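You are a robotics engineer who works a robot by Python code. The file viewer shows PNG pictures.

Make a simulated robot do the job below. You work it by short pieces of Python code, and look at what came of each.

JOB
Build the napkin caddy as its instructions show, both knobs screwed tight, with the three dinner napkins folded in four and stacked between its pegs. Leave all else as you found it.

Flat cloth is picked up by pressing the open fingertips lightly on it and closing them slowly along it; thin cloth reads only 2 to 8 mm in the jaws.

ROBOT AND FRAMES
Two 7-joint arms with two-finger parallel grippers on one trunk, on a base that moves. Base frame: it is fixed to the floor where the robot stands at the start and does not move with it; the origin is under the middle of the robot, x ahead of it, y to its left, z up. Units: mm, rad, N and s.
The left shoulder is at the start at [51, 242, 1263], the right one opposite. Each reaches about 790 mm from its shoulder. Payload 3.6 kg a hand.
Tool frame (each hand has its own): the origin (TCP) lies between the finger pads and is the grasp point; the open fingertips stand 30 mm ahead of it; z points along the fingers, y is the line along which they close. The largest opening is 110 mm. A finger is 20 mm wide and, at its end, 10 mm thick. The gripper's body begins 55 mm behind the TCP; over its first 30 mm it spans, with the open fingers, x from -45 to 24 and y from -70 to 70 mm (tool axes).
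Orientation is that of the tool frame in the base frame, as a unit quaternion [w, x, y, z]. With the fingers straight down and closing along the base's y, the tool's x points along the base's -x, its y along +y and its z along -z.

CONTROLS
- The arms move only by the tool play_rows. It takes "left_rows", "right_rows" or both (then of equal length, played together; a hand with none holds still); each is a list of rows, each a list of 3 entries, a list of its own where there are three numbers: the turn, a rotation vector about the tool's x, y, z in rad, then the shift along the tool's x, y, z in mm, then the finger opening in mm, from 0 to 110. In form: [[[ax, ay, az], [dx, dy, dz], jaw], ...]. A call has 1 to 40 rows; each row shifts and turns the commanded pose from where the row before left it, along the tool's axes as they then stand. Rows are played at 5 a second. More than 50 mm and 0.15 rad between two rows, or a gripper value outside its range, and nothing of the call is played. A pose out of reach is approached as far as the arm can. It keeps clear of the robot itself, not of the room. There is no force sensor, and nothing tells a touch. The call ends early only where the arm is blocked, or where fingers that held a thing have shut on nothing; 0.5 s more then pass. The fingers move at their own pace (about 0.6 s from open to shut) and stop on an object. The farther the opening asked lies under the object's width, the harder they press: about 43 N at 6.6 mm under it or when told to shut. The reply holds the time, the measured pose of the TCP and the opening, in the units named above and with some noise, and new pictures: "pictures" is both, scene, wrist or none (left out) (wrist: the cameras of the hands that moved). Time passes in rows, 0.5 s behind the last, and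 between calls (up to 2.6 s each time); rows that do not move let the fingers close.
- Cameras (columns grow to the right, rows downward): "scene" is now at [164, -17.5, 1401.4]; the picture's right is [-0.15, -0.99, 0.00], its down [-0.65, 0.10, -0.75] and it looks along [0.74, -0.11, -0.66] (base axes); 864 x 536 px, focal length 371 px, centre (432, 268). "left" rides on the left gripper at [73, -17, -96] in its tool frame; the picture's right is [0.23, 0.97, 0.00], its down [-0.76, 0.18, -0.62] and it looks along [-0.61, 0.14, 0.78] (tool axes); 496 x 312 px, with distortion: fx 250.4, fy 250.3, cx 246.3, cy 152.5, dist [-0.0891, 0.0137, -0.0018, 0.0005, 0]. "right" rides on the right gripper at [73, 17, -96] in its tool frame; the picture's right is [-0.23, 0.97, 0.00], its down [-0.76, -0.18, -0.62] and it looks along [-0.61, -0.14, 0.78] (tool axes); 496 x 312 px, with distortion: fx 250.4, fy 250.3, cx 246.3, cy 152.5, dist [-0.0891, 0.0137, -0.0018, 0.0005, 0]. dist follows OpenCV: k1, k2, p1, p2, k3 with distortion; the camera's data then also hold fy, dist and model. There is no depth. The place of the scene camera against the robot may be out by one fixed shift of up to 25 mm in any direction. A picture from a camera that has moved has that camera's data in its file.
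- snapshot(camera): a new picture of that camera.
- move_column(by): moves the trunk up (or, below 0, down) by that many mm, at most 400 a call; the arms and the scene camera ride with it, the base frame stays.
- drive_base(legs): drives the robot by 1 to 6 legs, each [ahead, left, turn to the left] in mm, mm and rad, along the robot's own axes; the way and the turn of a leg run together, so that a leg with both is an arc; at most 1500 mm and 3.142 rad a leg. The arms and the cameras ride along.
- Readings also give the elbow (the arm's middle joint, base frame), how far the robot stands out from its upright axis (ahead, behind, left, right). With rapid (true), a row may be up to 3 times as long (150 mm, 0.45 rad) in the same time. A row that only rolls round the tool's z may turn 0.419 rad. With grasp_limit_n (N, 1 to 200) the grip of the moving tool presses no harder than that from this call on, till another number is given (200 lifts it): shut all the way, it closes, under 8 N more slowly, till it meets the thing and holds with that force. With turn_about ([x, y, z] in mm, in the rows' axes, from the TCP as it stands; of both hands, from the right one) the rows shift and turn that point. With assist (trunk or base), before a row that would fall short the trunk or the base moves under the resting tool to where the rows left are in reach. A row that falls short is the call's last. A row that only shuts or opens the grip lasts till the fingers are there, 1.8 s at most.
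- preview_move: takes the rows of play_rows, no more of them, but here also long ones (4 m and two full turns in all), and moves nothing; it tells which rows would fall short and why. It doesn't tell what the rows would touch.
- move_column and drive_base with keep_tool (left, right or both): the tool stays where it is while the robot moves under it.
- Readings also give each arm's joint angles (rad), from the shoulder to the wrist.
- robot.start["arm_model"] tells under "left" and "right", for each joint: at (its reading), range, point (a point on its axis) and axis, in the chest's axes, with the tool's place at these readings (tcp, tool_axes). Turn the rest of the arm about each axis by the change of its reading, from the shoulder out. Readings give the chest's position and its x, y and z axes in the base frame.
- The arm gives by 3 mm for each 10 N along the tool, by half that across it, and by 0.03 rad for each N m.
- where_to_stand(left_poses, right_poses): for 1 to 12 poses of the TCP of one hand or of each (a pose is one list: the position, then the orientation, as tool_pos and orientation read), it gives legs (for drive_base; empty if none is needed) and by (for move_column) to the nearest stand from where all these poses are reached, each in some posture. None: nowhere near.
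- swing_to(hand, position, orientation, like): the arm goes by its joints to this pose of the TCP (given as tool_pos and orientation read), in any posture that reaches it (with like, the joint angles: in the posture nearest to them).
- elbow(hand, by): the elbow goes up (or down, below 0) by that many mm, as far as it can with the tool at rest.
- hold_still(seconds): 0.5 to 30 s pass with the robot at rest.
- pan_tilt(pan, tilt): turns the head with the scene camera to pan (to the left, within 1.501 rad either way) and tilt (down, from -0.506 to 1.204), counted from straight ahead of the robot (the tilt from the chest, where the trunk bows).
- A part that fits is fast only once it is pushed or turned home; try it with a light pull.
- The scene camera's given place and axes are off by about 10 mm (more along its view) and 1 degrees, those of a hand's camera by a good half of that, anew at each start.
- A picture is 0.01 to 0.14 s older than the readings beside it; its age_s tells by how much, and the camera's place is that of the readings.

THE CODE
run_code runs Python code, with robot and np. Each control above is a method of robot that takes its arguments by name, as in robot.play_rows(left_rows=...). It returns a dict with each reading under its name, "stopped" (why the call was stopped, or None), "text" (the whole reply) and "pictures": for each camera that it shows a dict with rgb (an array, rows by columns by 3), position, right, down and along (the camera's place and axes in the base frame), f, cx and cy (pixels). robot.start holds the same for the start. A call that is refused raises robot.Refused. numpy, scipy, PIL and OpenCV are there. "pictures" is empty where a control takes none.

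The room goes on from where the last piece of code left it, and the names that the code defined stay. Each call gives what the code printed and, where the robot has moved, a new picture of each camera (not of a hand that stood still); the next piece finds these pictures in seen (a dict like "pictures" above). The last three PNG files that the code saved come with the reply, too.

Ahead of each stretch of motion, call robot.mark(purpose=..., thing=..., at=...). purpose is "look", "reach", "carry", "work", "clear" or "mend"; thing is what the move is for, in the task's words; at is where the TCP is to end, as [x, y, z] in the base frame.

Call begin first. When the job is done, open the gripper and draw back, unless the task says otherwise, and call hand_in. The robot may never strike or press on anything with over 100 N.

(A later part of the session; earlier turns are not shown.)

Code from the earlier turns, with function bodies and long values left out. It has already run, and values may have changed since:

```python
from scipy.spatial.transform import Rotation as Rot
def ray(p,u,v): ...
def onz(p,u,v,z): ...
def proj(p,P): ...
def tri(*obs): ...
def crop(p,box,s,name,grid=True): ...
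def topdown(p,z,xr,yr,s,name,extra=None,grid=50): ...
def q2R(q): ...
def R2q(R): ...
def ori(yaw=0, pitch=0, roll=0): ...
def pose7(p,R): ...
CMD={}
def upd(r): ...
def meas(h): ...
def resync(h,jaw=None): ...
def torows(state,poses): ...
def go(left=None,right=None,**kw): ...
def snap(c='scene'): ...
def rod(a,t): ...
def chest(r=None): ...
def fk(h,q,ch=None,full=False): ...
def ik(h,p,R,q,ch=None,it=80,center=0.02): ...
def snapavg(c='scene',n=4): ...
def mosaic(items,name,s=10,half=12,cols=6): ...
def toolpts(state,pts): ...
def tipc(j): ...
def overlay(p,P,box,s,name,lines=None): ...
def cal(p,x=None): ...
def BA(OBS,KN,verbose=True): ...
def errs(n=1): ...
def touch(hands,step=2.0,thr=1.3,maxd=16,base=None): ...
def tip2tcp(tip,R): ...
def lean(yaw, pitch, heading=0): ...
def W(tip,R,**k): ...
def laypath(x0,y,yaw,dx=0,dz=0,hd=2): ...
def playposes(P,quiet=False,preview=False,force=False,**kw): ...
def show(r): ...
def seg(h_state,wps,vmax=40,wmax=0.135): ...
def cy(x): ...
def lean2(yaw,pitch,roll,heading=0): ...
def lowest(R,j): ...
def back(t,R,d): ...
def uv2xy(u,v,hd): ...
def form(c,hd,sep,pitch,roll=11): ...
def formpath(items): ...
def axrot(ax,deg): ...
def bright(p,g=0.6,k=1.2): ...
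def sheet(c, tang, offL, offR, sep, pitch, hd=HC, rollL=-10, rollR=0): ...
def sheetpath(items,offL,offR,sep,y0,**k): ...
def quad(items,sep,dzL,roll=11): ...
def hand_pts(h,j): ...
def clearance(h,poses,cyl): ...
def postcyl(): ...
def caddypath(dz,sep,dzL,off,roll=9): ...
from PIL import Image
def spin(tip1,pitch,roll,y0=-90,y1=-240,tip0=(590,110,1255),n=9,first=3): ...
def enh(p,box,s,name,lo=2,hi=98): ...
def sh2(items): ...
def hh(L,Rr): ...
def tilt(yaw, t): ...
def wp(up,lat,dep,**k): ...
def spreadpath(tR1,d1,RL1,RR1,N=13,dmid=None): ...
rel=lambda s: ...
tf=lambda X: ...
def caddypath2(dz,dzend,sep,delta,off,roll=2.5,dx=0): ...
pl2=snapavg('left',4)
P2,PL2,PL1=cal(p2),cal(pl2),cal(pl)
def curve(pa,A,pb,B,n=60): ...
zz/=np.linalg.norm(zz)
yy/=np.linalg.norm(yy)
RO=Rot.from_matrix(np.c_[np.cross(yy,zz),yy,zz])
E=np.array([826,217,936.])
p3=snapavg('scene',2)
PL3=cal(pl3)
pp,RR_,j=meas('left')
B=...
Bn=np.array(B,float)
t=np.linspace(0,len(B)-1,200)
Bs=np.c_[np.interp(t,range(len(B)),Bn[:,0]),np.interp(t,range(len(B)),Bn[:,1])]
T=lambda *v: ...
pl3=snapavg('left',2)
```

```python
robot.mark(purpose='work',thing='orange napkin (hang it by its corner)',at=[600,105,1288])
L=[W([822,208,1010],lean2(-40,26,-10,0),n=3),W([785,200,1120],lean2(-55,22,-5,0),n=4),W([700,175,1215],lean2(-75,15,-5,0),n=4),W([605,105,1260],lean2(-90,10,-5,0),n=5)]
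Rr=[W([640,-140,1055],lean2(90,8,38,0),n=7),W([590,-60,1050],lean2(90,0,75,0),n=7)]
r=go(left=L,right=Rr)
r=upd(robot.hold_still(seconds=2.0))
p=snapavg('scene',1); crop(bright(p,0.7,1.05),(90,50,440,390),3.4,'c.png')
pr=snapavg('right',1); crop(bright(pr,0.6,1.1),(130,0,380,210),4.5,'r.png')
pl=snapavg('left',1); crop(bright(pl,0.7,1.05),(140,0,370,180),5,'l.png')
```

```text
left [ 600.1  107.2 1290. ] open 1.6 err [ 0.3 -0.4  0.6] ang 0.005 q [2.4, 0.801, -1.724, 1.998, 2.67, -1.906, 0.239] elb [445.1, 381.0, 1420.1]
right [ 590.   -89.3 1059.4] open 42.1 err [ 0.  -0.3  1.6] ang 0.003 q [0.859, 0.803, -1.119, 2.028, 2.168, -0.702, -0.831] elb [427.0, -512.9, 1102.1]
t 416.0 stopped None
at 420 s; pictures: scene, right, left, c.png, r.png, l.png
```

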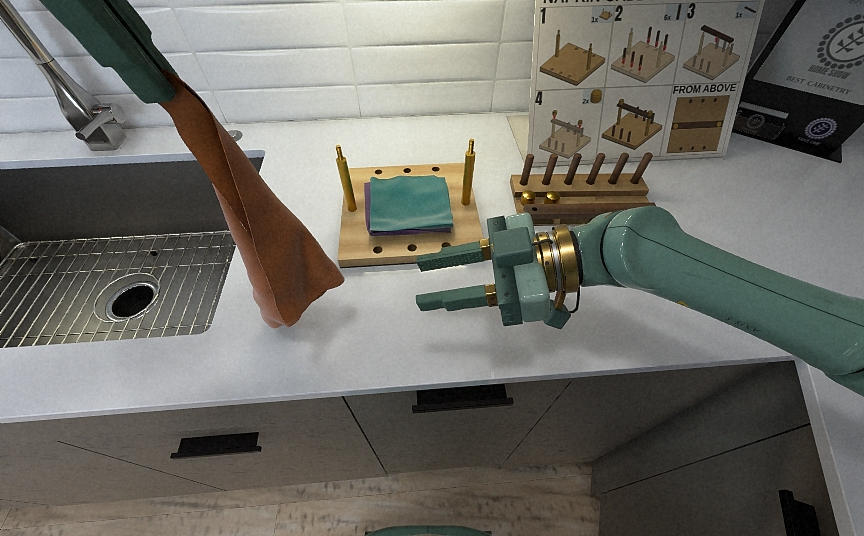

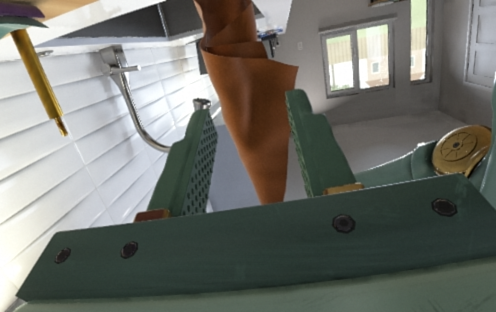

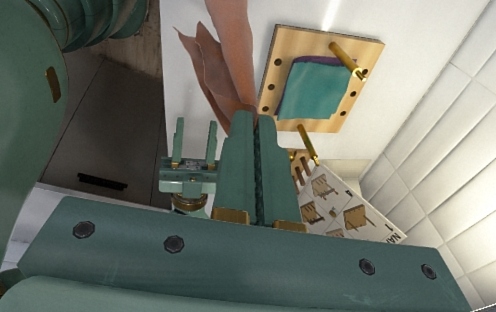

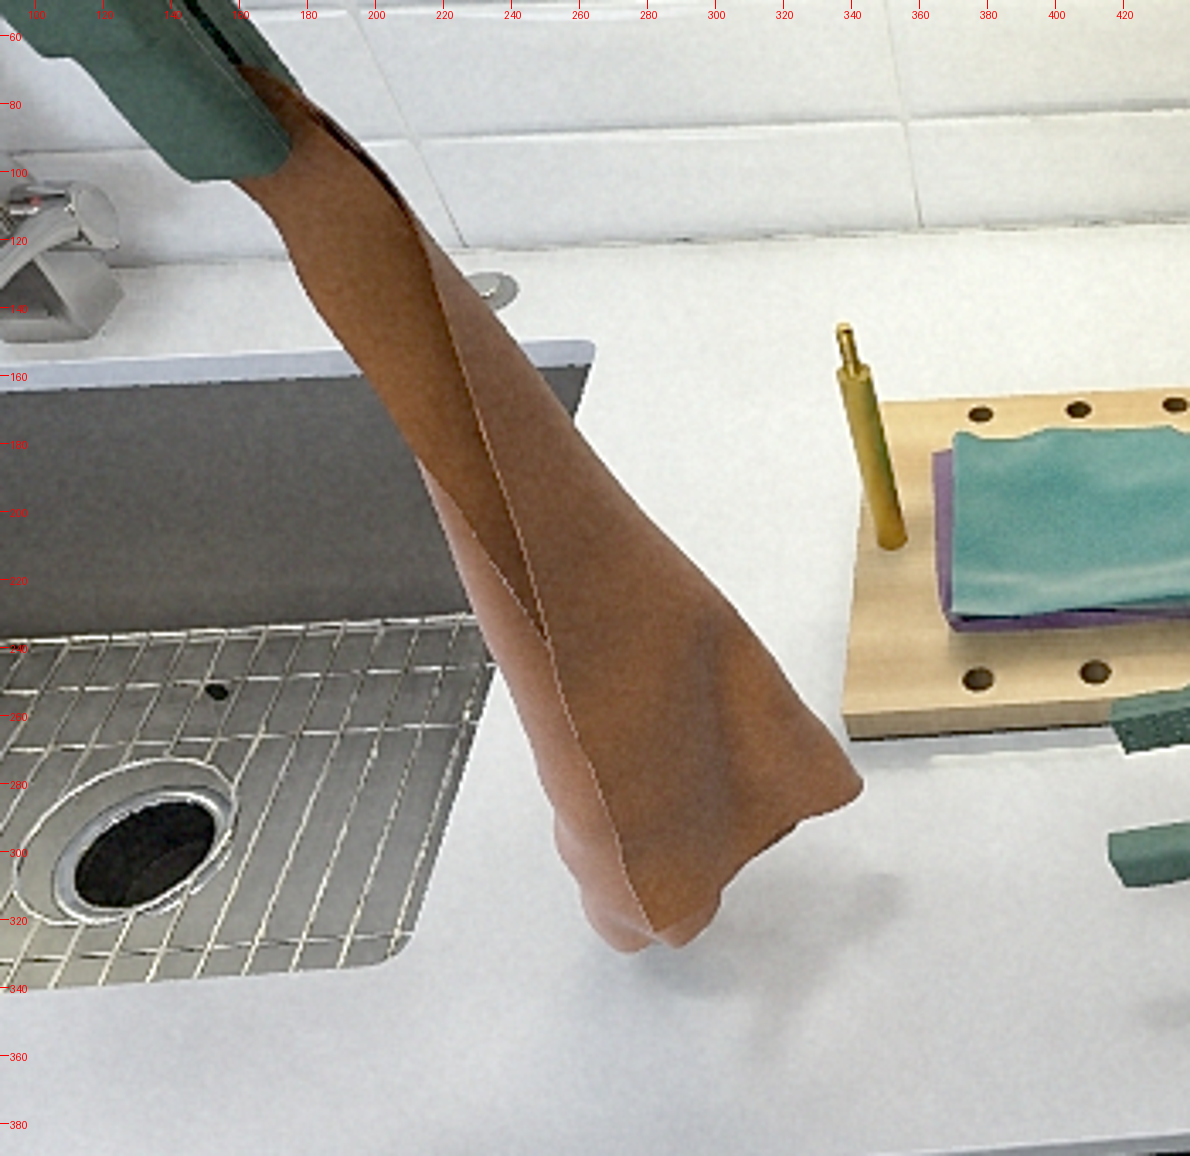

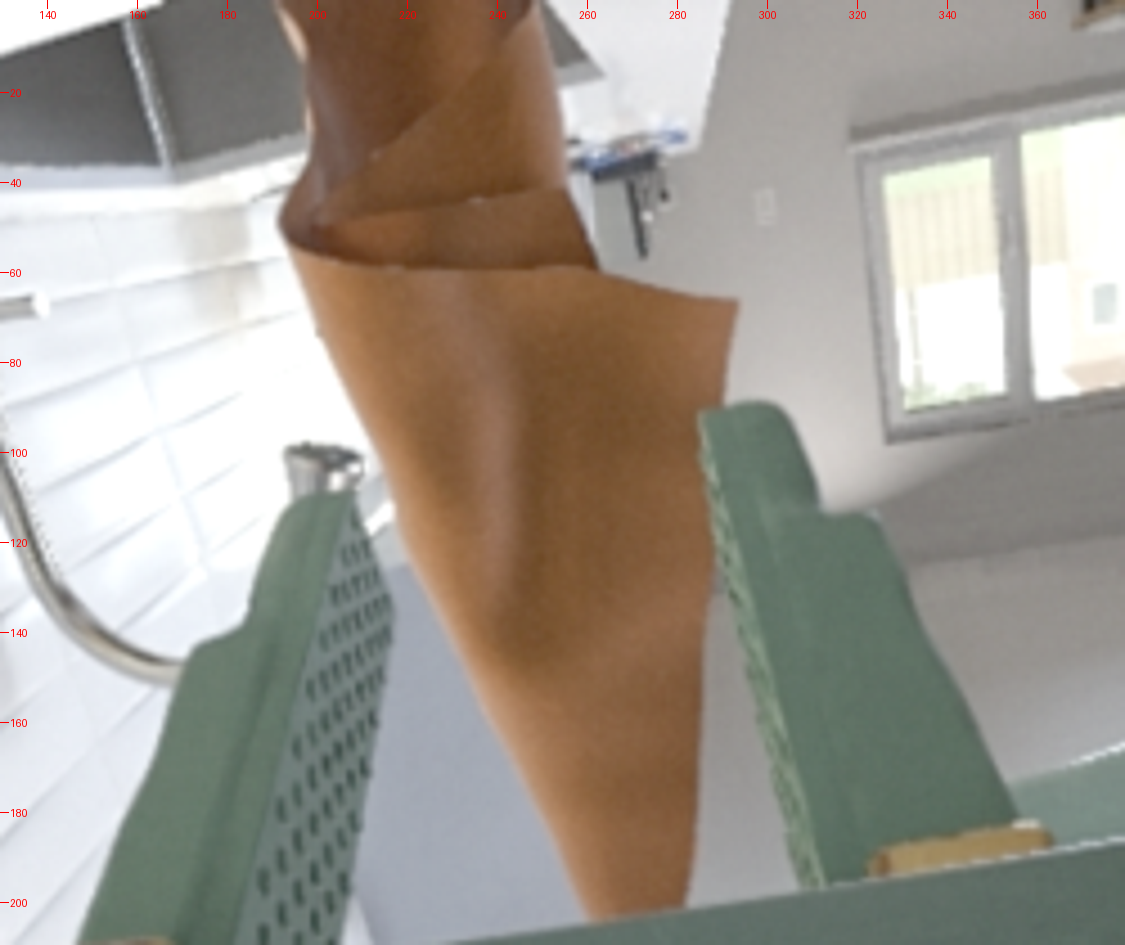

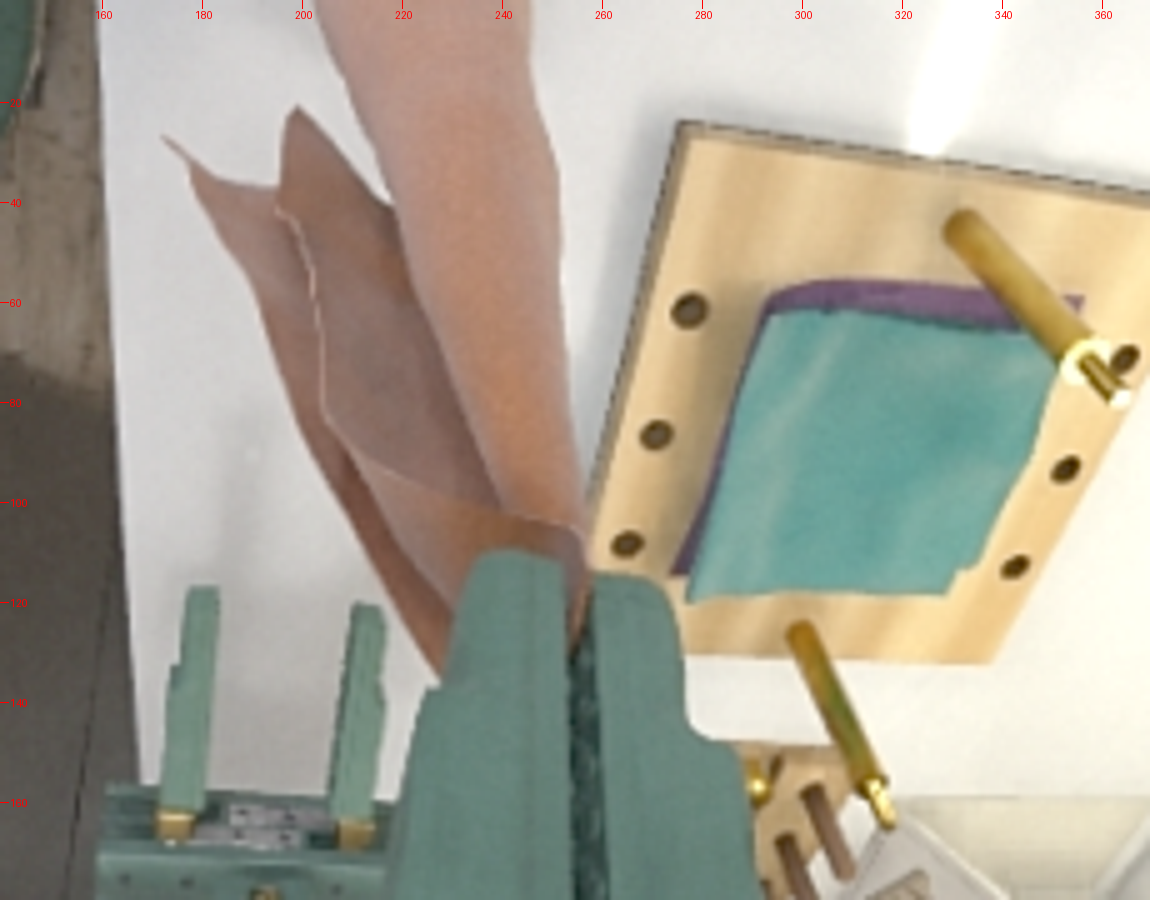

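```python
P,PR,PL=cal(p),cal(pr),cal(pl)
A=tri((P,282,323),(PR,293.5,66),(PL,172,27)); B=tri((PR,254,41),(PL,199,21)); print(A,B,proj(P,B[0]))
print('lobe',tri((P,343,280),(PR,193,50)))
print('low edge',tri((P,302,311),(PR,262,59)),tri((P,325,291),(PR,220,59)))
print(np.linalg.norm(A[0]-[605,105,1260]))
```

```text
(array([ 548.1,   77.5, 1044.6]), [1.4, 1.9, 1.2]) (array([ 582.7,   81. , 1012.8]), [2.4, 2.4]) [293.66 309.18]
lobe (array([ 632.7,   30.8, 1006.5]), [4.3, 4.3])
low edge (array([ 576. ,   65.4, 1028.8]), [4.8, 4.8]) (array([ 611.9,   47.1, 1018.1]), [7.0, 7.0])
224.47944226587884
at 420 s; pictures: none, as the robot has not moved
```

```python
robot.mark(purpose='work',thing='orange napkin (turn its next corner to the other hand)',at=[595,112,1290])
L=[W(np.array([605,105,1260.])+np.array([-8,8,0])*i/12,lean2(-90+97*i/12,10,-5,0),n=1) for i in range(1,13)]
r=go(left=L)
r=upd(robot.hold_still(seconds=2.0))
p=snapavg('scene',1); crop(bright(p,0.7,1.05),(220,160,460,360),5,'c.png')
pr=snapavg('right',1); crop(bright(pr,0.6,1.1),(130,0,380,210),4.5,'r.png')
pl=snapavg('left',1); crop(bright(pl,0.7,1.05),(140,0,370,180),5,'l.png')
```

```text
left [ 591.8  115.3 1290.6] open 1.6 err [-0.  -0.3  1.2] ang 0.004 q [2.639, 0.789, -2.002, 2.028, 2.695, -1.712, 1.752] elb [410.0, 380.0, 1454.0]
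right [ 589.9  -89.3 1059.4] open 42.1 err [-0.1 -0.3  1.6] ang 0.003 q [0.859, 0.801, -1.119, 2.026, 2.169, -0.703, -0.833] elb [427.0, -512.9, 1102.1]
t 423.7 stopped None
at 426 s; pictures: scene, left, c.png, r.png, l.png
```

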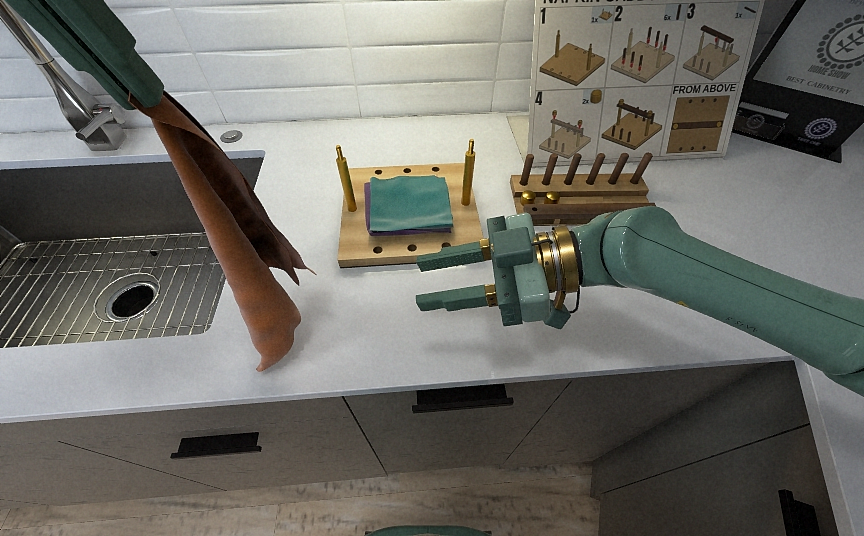

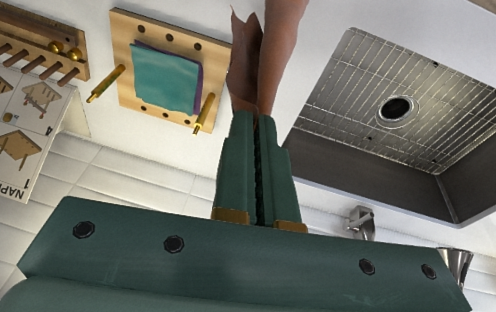

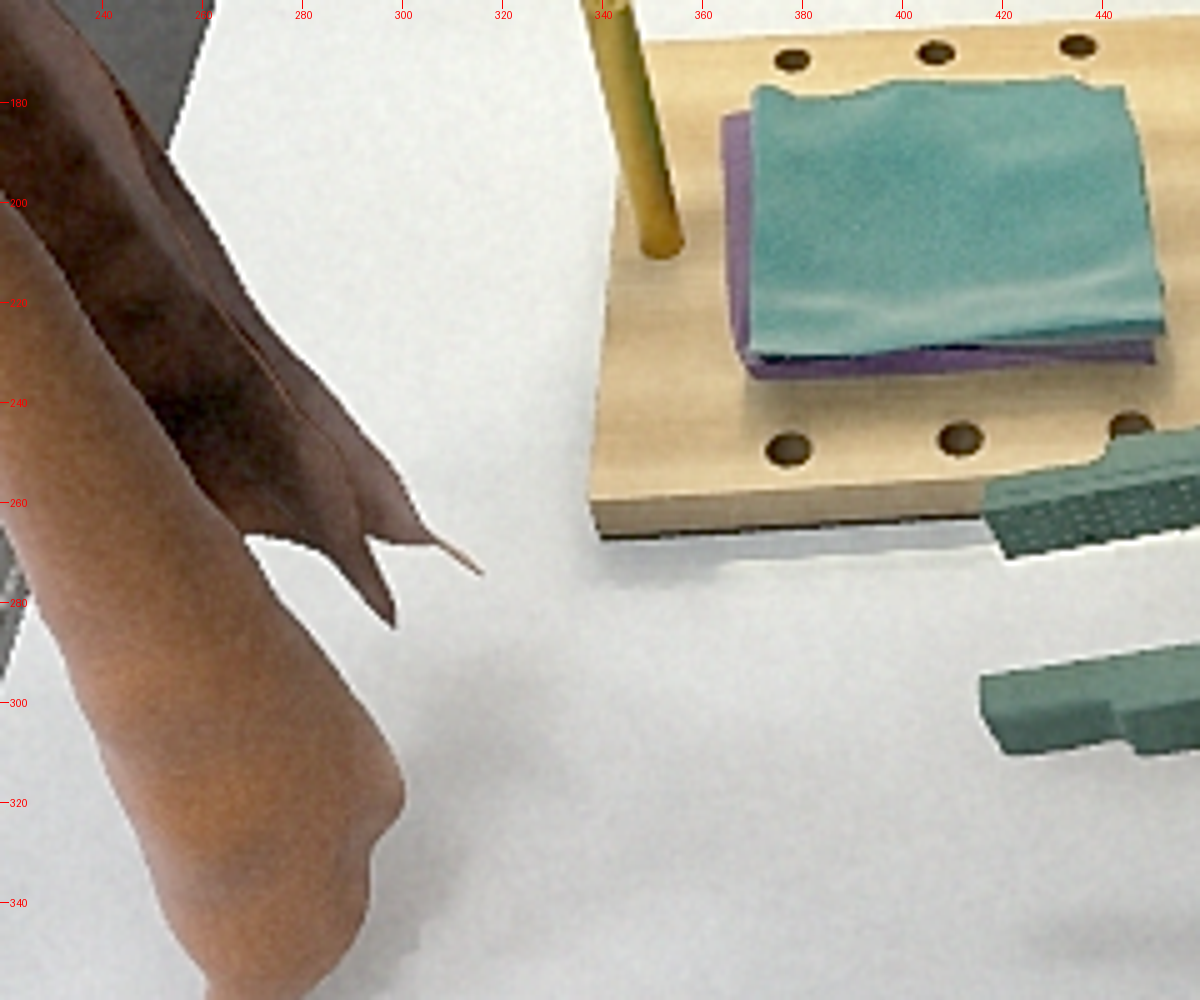

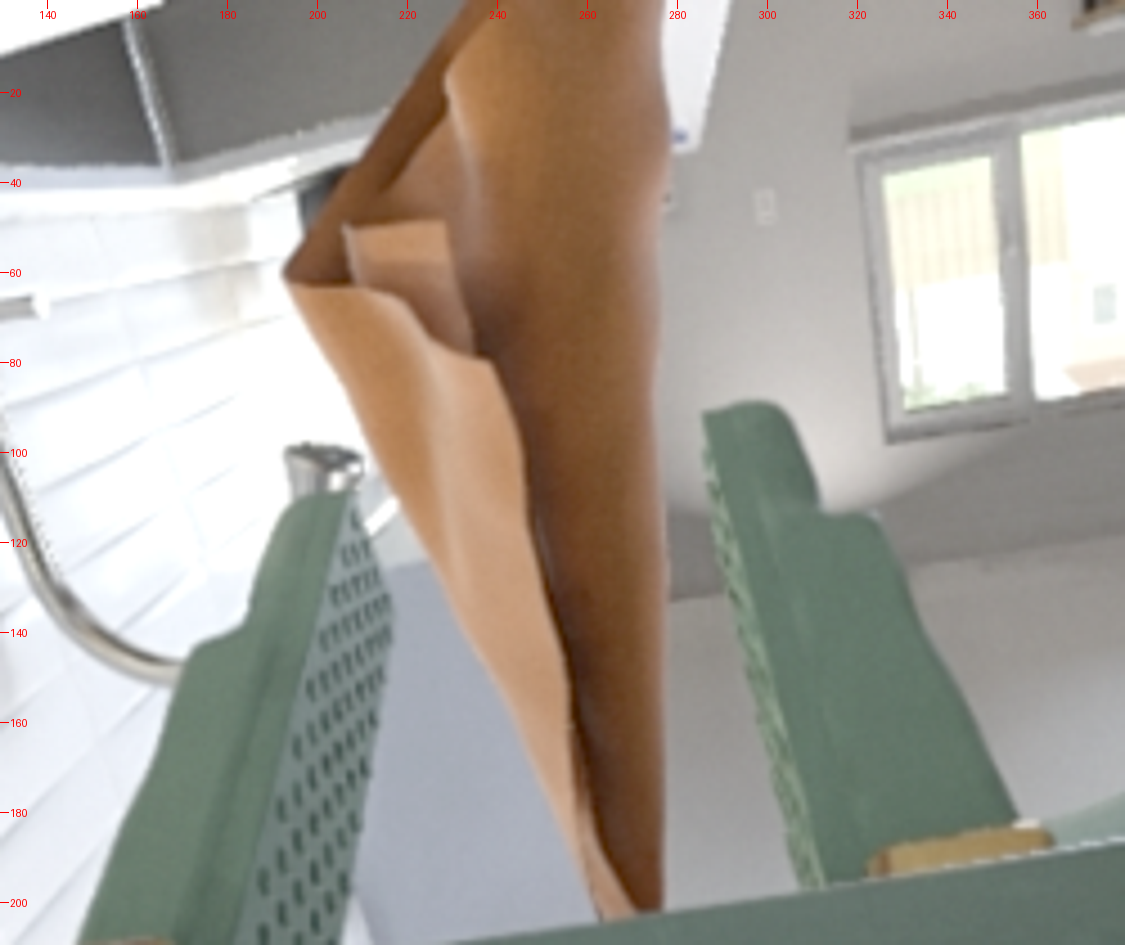

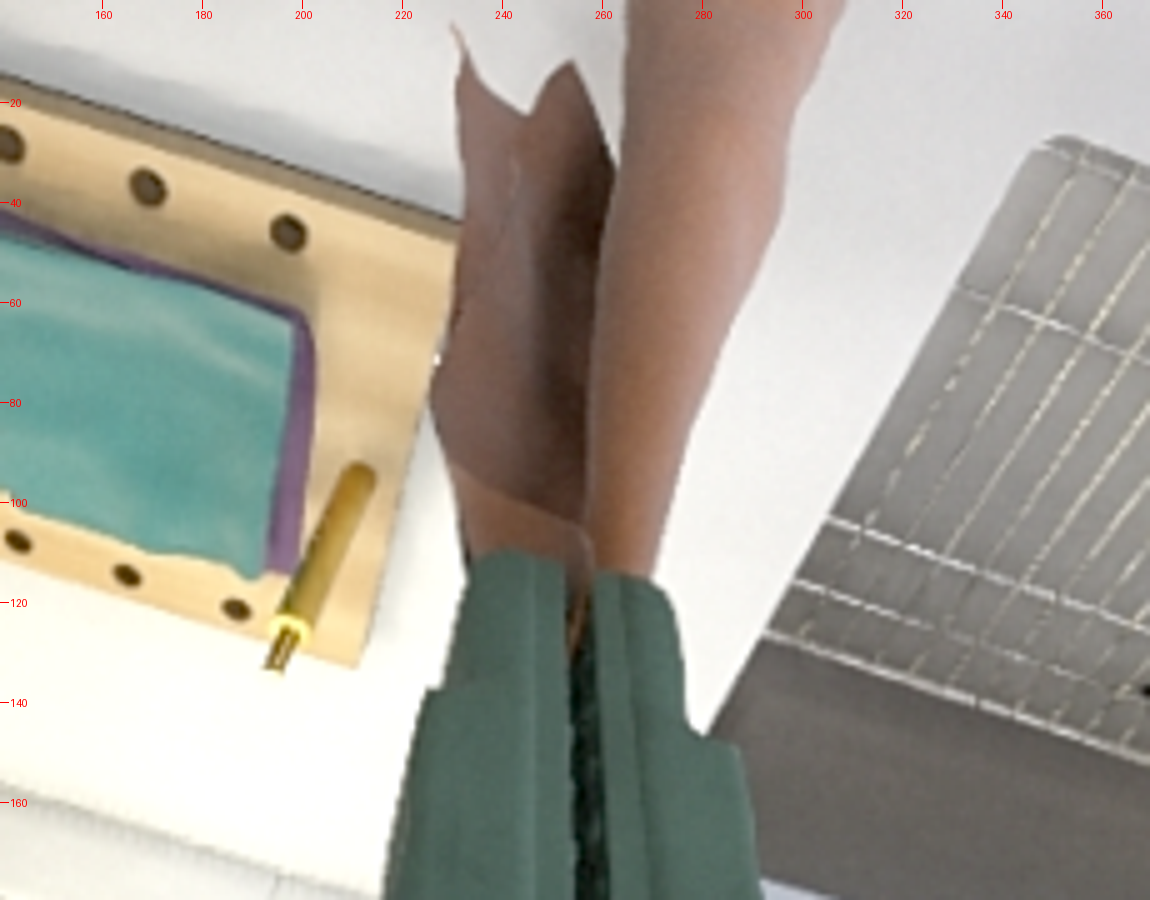

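```python
P,PR,PL=cal(p),cal(pr),cal(pl)
A=tri((P,316,274),(PR,238,79),(PL,229,4)); B=tri((P,298.5,285),(PR,228,49),(PL,253.5,12)); print(A,B)
print('edge a'); curve(PR,[(242,88),(245,98),(246.5,112),(250,126),(254,141)],P,[(316,274),(306,266),(302,259),(298,252),(290,244),(283,235),(275,228),(268,216),(262,205)],n=120)
print('low edge'); curve(PR,[(231,78),(224,73),(217,66),(208,63.5)],P,[(316,274),(306,268),(299,268),(293,266.5),(280,263),(265,260)],n=120)
print('low edge L'); curve(PR,[(231,78),(224,73),(217,66),(208,63.5)],PL,[(229,4),(233,13),(238,19),(245,22.5),(255,28)],n=120)
```

```text
(array([ 609. ,   55.2, 1043.9]), [3.0, 2.2, 2.9]) (array([ 616. ,   85.5, 1014. ]), [3.5, 2.1, 3.4])
edge a
[242.  88.] [ 604.3   50.6 1052.9] [0.0, 0.0]
[245.  98.] [ 604.2   55.8 1064. ] [0.1, 0.1]
[246.5 112. ] [ 606.3   59.  1079.4] [0.1, 0.1]
[250. 126.] [ 606.5   63.1 1096.4] [0.1, 0.1]
[254. 141.] [ 606.7   69.1 1116.8] [0.0, 0.0]
low edge
[231.  78.] [ 613.6   56.8 1041.9] [0.0, 0.0]
[224.  73.] [ 620.3   62.3 1036.1] [0.0, 0.0]
[217.  66.] [ 626.   65. 1028.] [0.0, 0.0]
[208.   63.5] [ 645.   114.5 1024.5] [0.8, 0.8]
low edge L
[231.  78.] [ 614.2   60.7 1042.3] [0.0, 0.0]
[224.  73.] [ 620.5   64.1 1036.2] [0.0, 0.0]
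[217.  66.] [ 626.7   68.7 1028.2] [0.0, 0.0]
[208.   63.5] [ 633.3   71.2 1022.9] [2.6, 2.6]
at 426 s; pictures: none, as the robot has not moved
```

```python
import inspect
print(meas('left'),meas('right'))
```

```text
(array([ 592.2,  115. , 1290.6]), Rotation.from_matrix(array([[-0.98, -0.1 ,  0.18],
                            [-0.12,  0.99, -0.09],
                            [-0.17, -0.11, -0.98]])), 1.6) (array([ 590. ,  -89.3, 1059.4]), Rotation.from_matrix(array([[ 0.  , -1.  ,  0.  ],
                            [-0.26,  0.  ,  0.97],
                            [-0.97, -0.  , -0.26]])), 42.1)
at 426 s; pictures: none, as the robot has not moved
```

```python
S=cal(snapavg('scene',4)); Rr_=cal(snapavg('right',3)); Ll_=cal(snapavg('left',2))
Image.fromarray(S['rgb']).resize((1296,804),Image.BICUBIC).save('s.png')
crop(Rr_,(0,0,496,312),2.5,'r.png')
A=np.array([[607,53,1045],[604,56,1064],[606,59,1079],[606,63,1096],[614,59,1042],[620,63,1036],[626,67,1028],[616,85,1014]])
print(proj(S,A)); print(proj(Rr_,A))
uv=proj(S,A[0]); uv=np.ravel(uv)
overlay(S,A,(int(uv[0])-70,int(uv[1])-130,int(uv[0])+70,int(uv[1])+40),6,'s2.png')
```

```text
[[314.72 275.22]
 [307.04 267.07]
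 [300.69 256.9 ]
 [292.02 246.37]
 [311.16 271.94]
 [309.96 270.97]
 [309.24 271.04]
 [295.81 284.92]]
[[237.78  80.23]
 [245.24  97.81]
 [246.74 111.54]
 [250.39 125.52]
 [230.94  77.92]
 [224.32  72.79]
 [217.34  65.8 ]
 [225.94  48.92]]
at 426 s; pictures: s.png, r.png, s2.png
```

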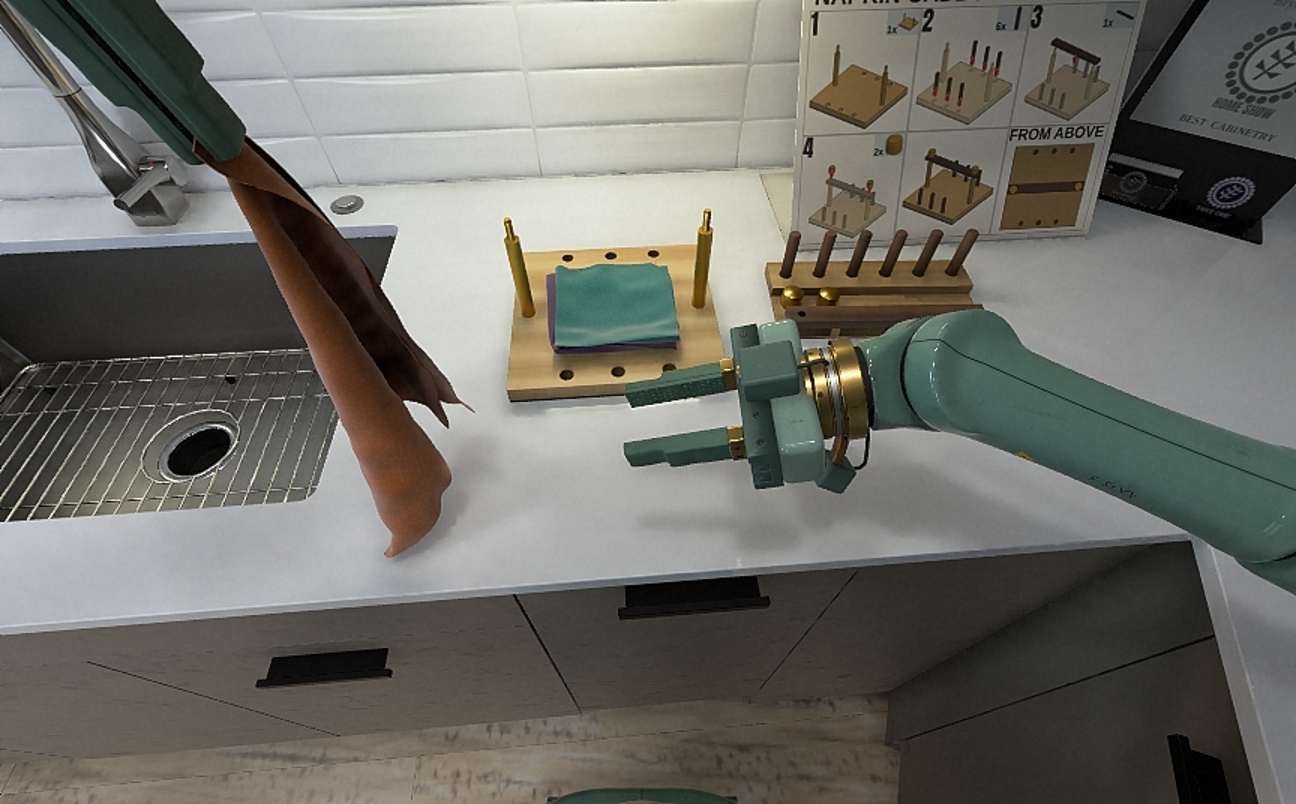

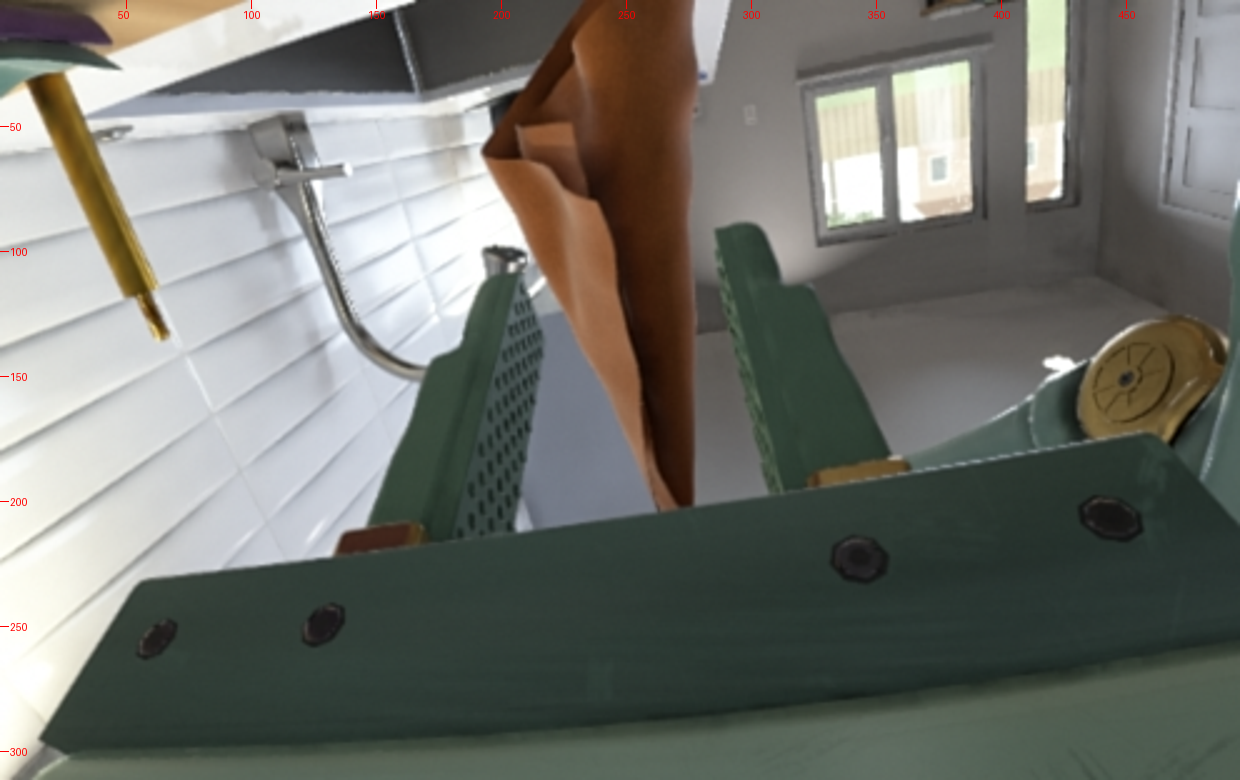

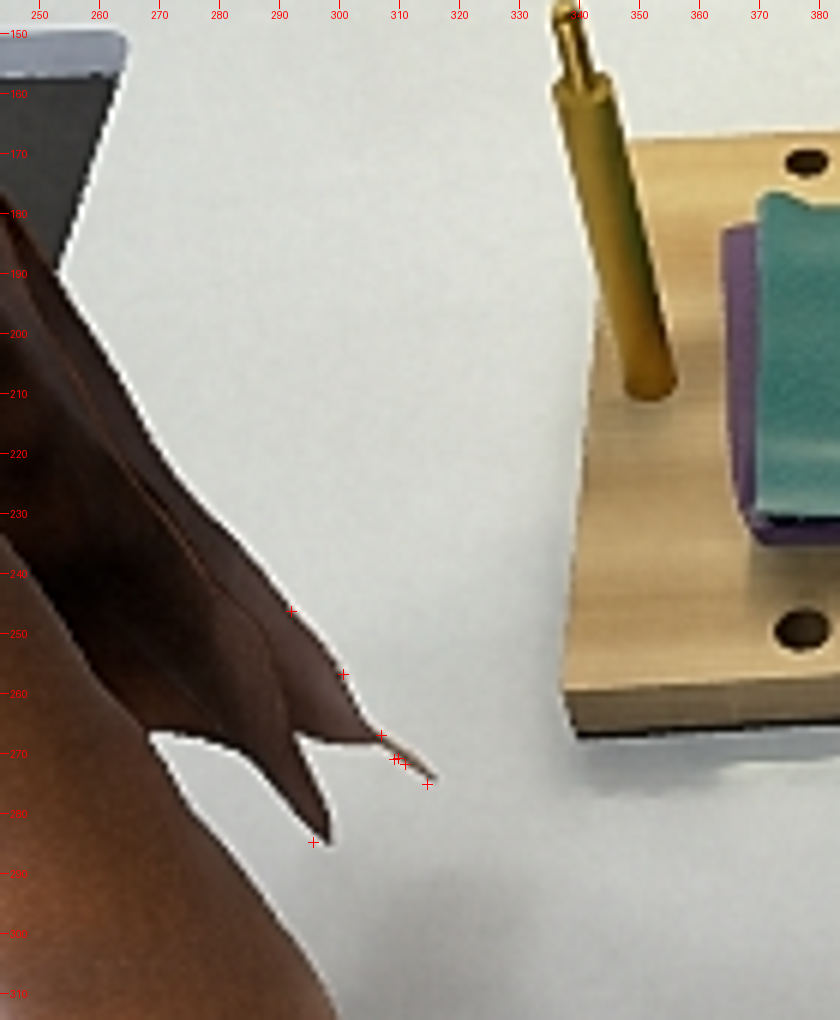

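```python
Rg=lean2(90,0,76,-36)
dv=Rg.apply([0,0,1]); print(dv)
edge=np.array([604,60,1060.])
pre=edge-dv*24
robot.mark(purpose='reach',thing='orange napkin corner',at=list(map(float,tip2tcp(pre,Rg))))
wp=[W([578,-10,1060],lean2(90,0,76,-20),j=34,n=3),W(pre,Rg,j=30,n=4)]
print(hh([dict(d=[0,0,0],n=7)],wp))
r=go(right=wp)
S=cal(snapavg('scene',4)); Rr_=cal(snapavg('right',3))
crop(Rr_,(130,0,370,220),4.5,'r.png')
overlay(S,toolpts(meas('right'),tipc(30)),(250,200,390,340),7,'s2.png')
print(meas('right'),errs())
```

```text
[ 0.57  0.78 -0.24]
[242, 229, 217, 209, 201, 189, 178]
left [ 592.2  115.  1290.6] open 1.6 err [ 0.4 -0.6  1.2] ang 0.004 q [2.637, 0.787, -2.002, 2.026, 2.693, -1.712, 1.751] elb [410.1, 379.0, 1454.0]
right [ 573.4   17.4 1073.6] open 30.1 err [ 0.2 -0.2  0.5] ang 0.006 q [0.419, 0.269, -0.984, 2.276, 0.428, -1.052, 0.595] elb [371.0, -364.9, 976.8]
t 428.4 stopped None
(array([ 573.4,   17.4, 1073.6]), Rotation.from_matrix(array([[-0.14, -0.81,  0.57],
                            [-0.2 ,  0.59,  0.78],
                            [-0.97, -0.  , -0.24]])), 30.1) {'left': array([ 0.39, -0.61,  1.17]), 'right': array([ 0.2 , -0.21,  0.54])}
at 428 s; pictures: scene, right, r.png, s2.png
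```

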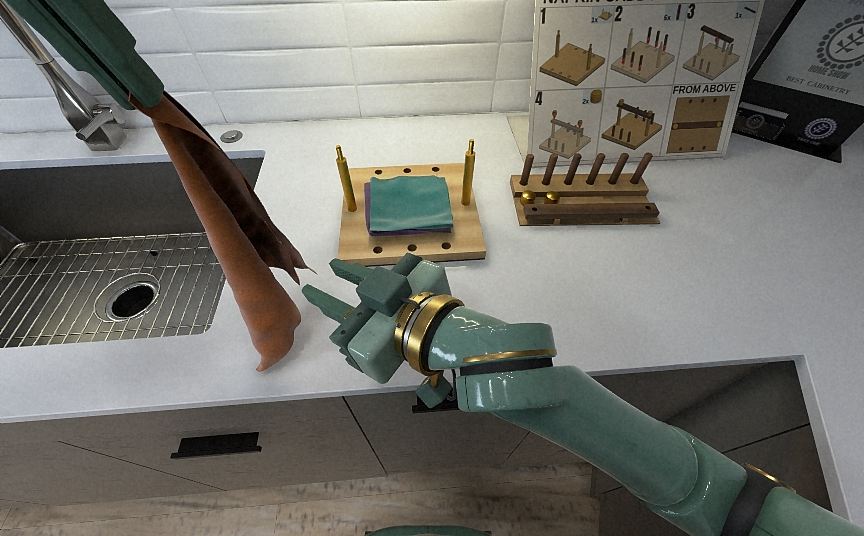

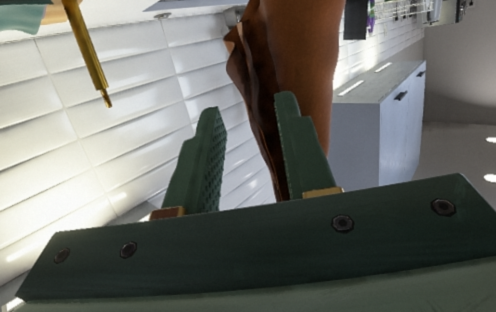

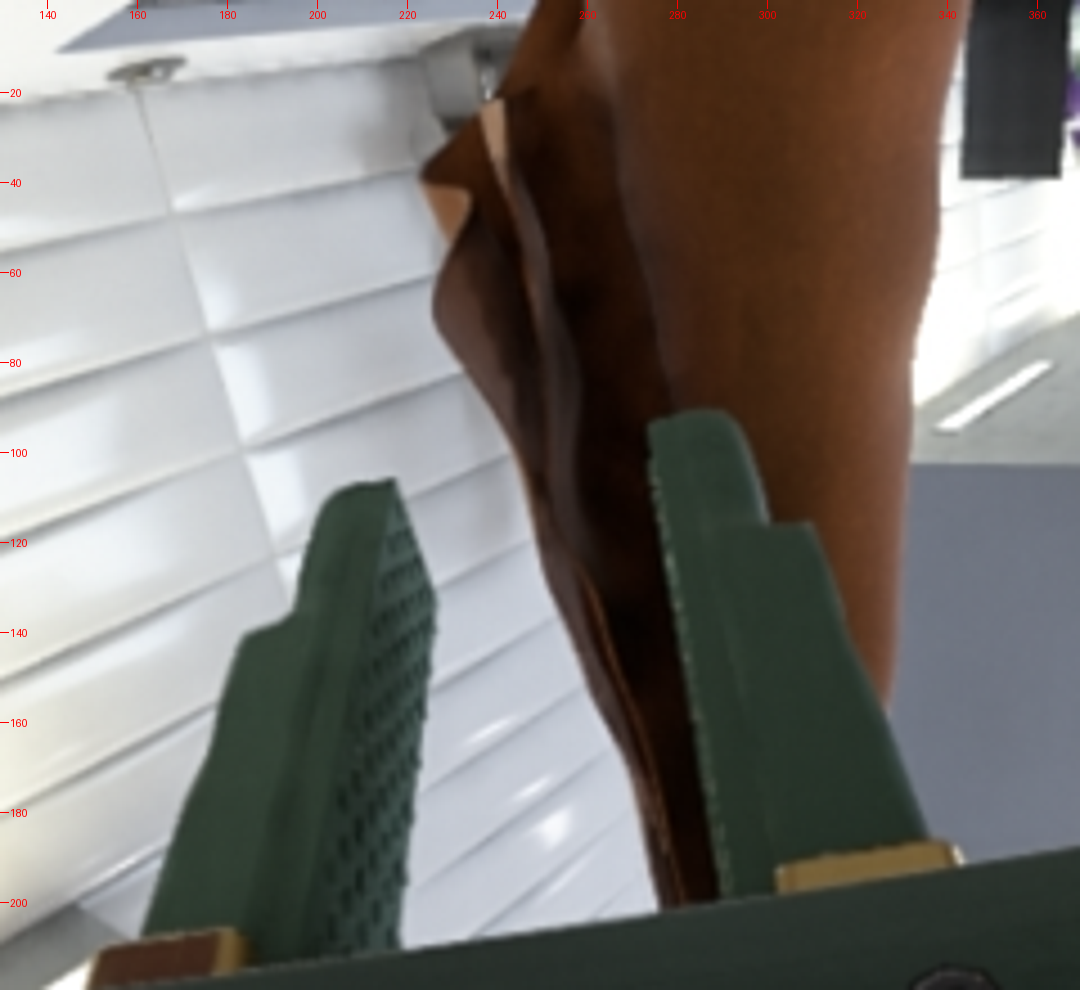

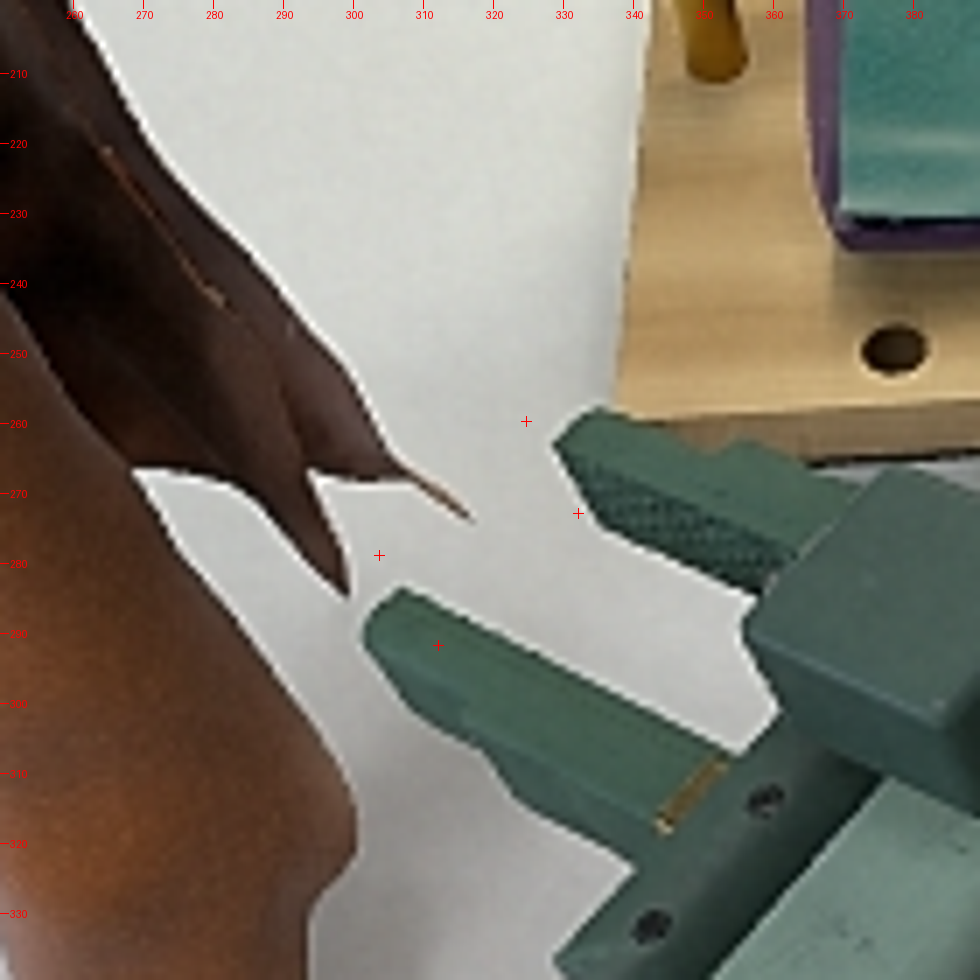

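```python
p,R,j=meas('right')
def tl(X): return R.inv().apply(np.array(X)-p).round(1)
for a,b in [((233.5,41.5),(316.8,274)),((241,21.5),(299,284.5))]:
    X,e=tri((Rr_,*a),(S,*b)); print(X,e,tl(X))
def curve2(pa,A,pb,B,n=80):
    A=np.array(A,float);B=np.array(B,float)
    t=np.linspace(0,len(B)-1,n); Bs=np.c_[np.interp(t,range(len(B)),B[:,0]),np.interp(t,range(len(B)),B[:,1])]
    for a in A:
        X,e=min([tri((pa,*a),(pb,*b)) for b in Bs],key=lambda r:r[1][0]); print(a,X,e,tl(X))
print('outer')
curve2(Rr_,[(233.5,41.5),(230,55),(225.5,66),(228,75),(236,87),(244,100),(250,124)],S,[(317,274),(306,265.5),(299,252),(288,239),(272,222),(260,200)])
print('inner')
curve2(Rr_,[(241,21.5),(243,37),(248,55),(250,75),(250,95)],S,[(299,284.5),(297,275),(293,266),(289,250),(281,243),(265,221)])
overlay(Rr_,toolpts(meas('right'),tipc(30)),(130,0,370,220),4.5,'r.png')
```

```text
[ 615.2   60.3 1028.6] [6.2, 6.2] [29.2 -8.5 68.5]
[ 615.3   80.7 1015.5] [0.2, 0.2] [37.7  3.4 87.8]
outer
[233.5  41.5] [ 627.9   74.6 1028.3] [6.0, 6.0] [ 24.8 -10.4  87. ]
[230.  55.] [ 624.8   69.2 1035.3] [2.8, 2.8] [ 19.5 -11.1  79.3]
[225.5  66. ] [ 619.3   60.9 1040.2] [0.0, 0.0] [ 17.2 -11.5  68.4]
[228.  75.] [ 608.9   50.8 1044.7] [0.0, 0.0] [16.3 -9.1 53.5]
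[236.  87.] [ 608.5   54.8 1053.3] [0.0, 0.0] [ 7.3 -6.4 54.3]
[244. 100.] [ 606.7   57.4 1062.6] [0.0, 0.0] [-2.  -3.5 53. ]
[250. 124.] [ 607.8   59.2 1079.9] [0.0, 0.0] [-19.3  -3.4  50.8]
inner
[241.   21.5] [ 615.3   80.7 1015.5] [0.2, 0.2] [37.7  3.4 87.8]
[243.  37.] [ 614.7   78.8 1025.2] [0.0, 0.0] [28.8  2.7 83.6]
[248.  55.] [ 610.5   75.3 1037. ] [0.1, 0.1] [18.7  4.  75.5]
[250.  75.] [ 612.9   75.7 1050.2] [0.0, 0.0] [ 5.4  2.3 74. ]
[250.  95.] [ 617.3   76.1 1064.4] [0.1, 0.1] [-9.  -1.1 73.3]
at 428 s; pictures: r.png
```

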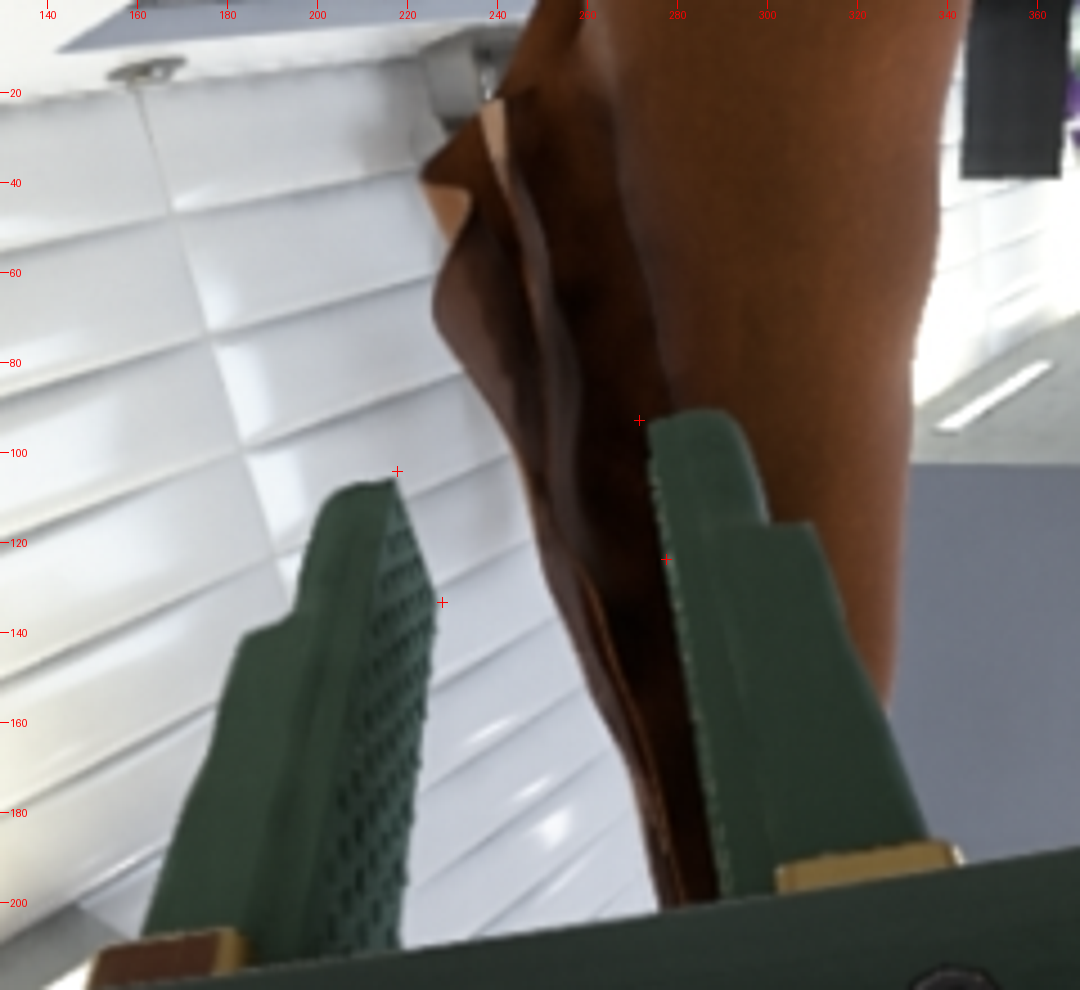

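```python
p0,R0,_=CMD['right']
p1=p0+R0.apply([1,-6,18]); p2=p0+R0.apply([1,-6.5,43])
robot.mark(purpose='reach',thing='orange napkin corner',at=list(map(float,p2)))
r=go(right=[dict(p=p1,j=24,n=2),dict(p=p2,j=20,n=3)])
S=cal(snapavg('scene',4)); Rr_=cal(snapavg('right',3))
overlay(Rr_,toolpts(meas('right'),tipc(20)),(150,20,350,220),5,'r.png')
overlay(S,toolpts(meas('right'),tipc(20)),(240,200,370,330),7,'s2.png')
```

```text
left [ 592.2  115.1 1290.6] open 1.6 err [ 0.4 -0.5  1.2] ang 0.004 q [2.637, 0.787, -2.002, 2.026, 2.693, -1.712, 1.751] elb [410.1, 379.0, 1454.0]
right [ 602.7   47.  1062.2] open 21.2 err [-0.1 -0.3  0.5] ang 0.008 q [0.48, 0.185, -0.997, 2.108, 0.417, -0.977, 0.562] elb [390.1, -339.9, 981.2]
t 430.3 stopped None
at 430 s; pictures: scene, right, r.png, s2.png
```

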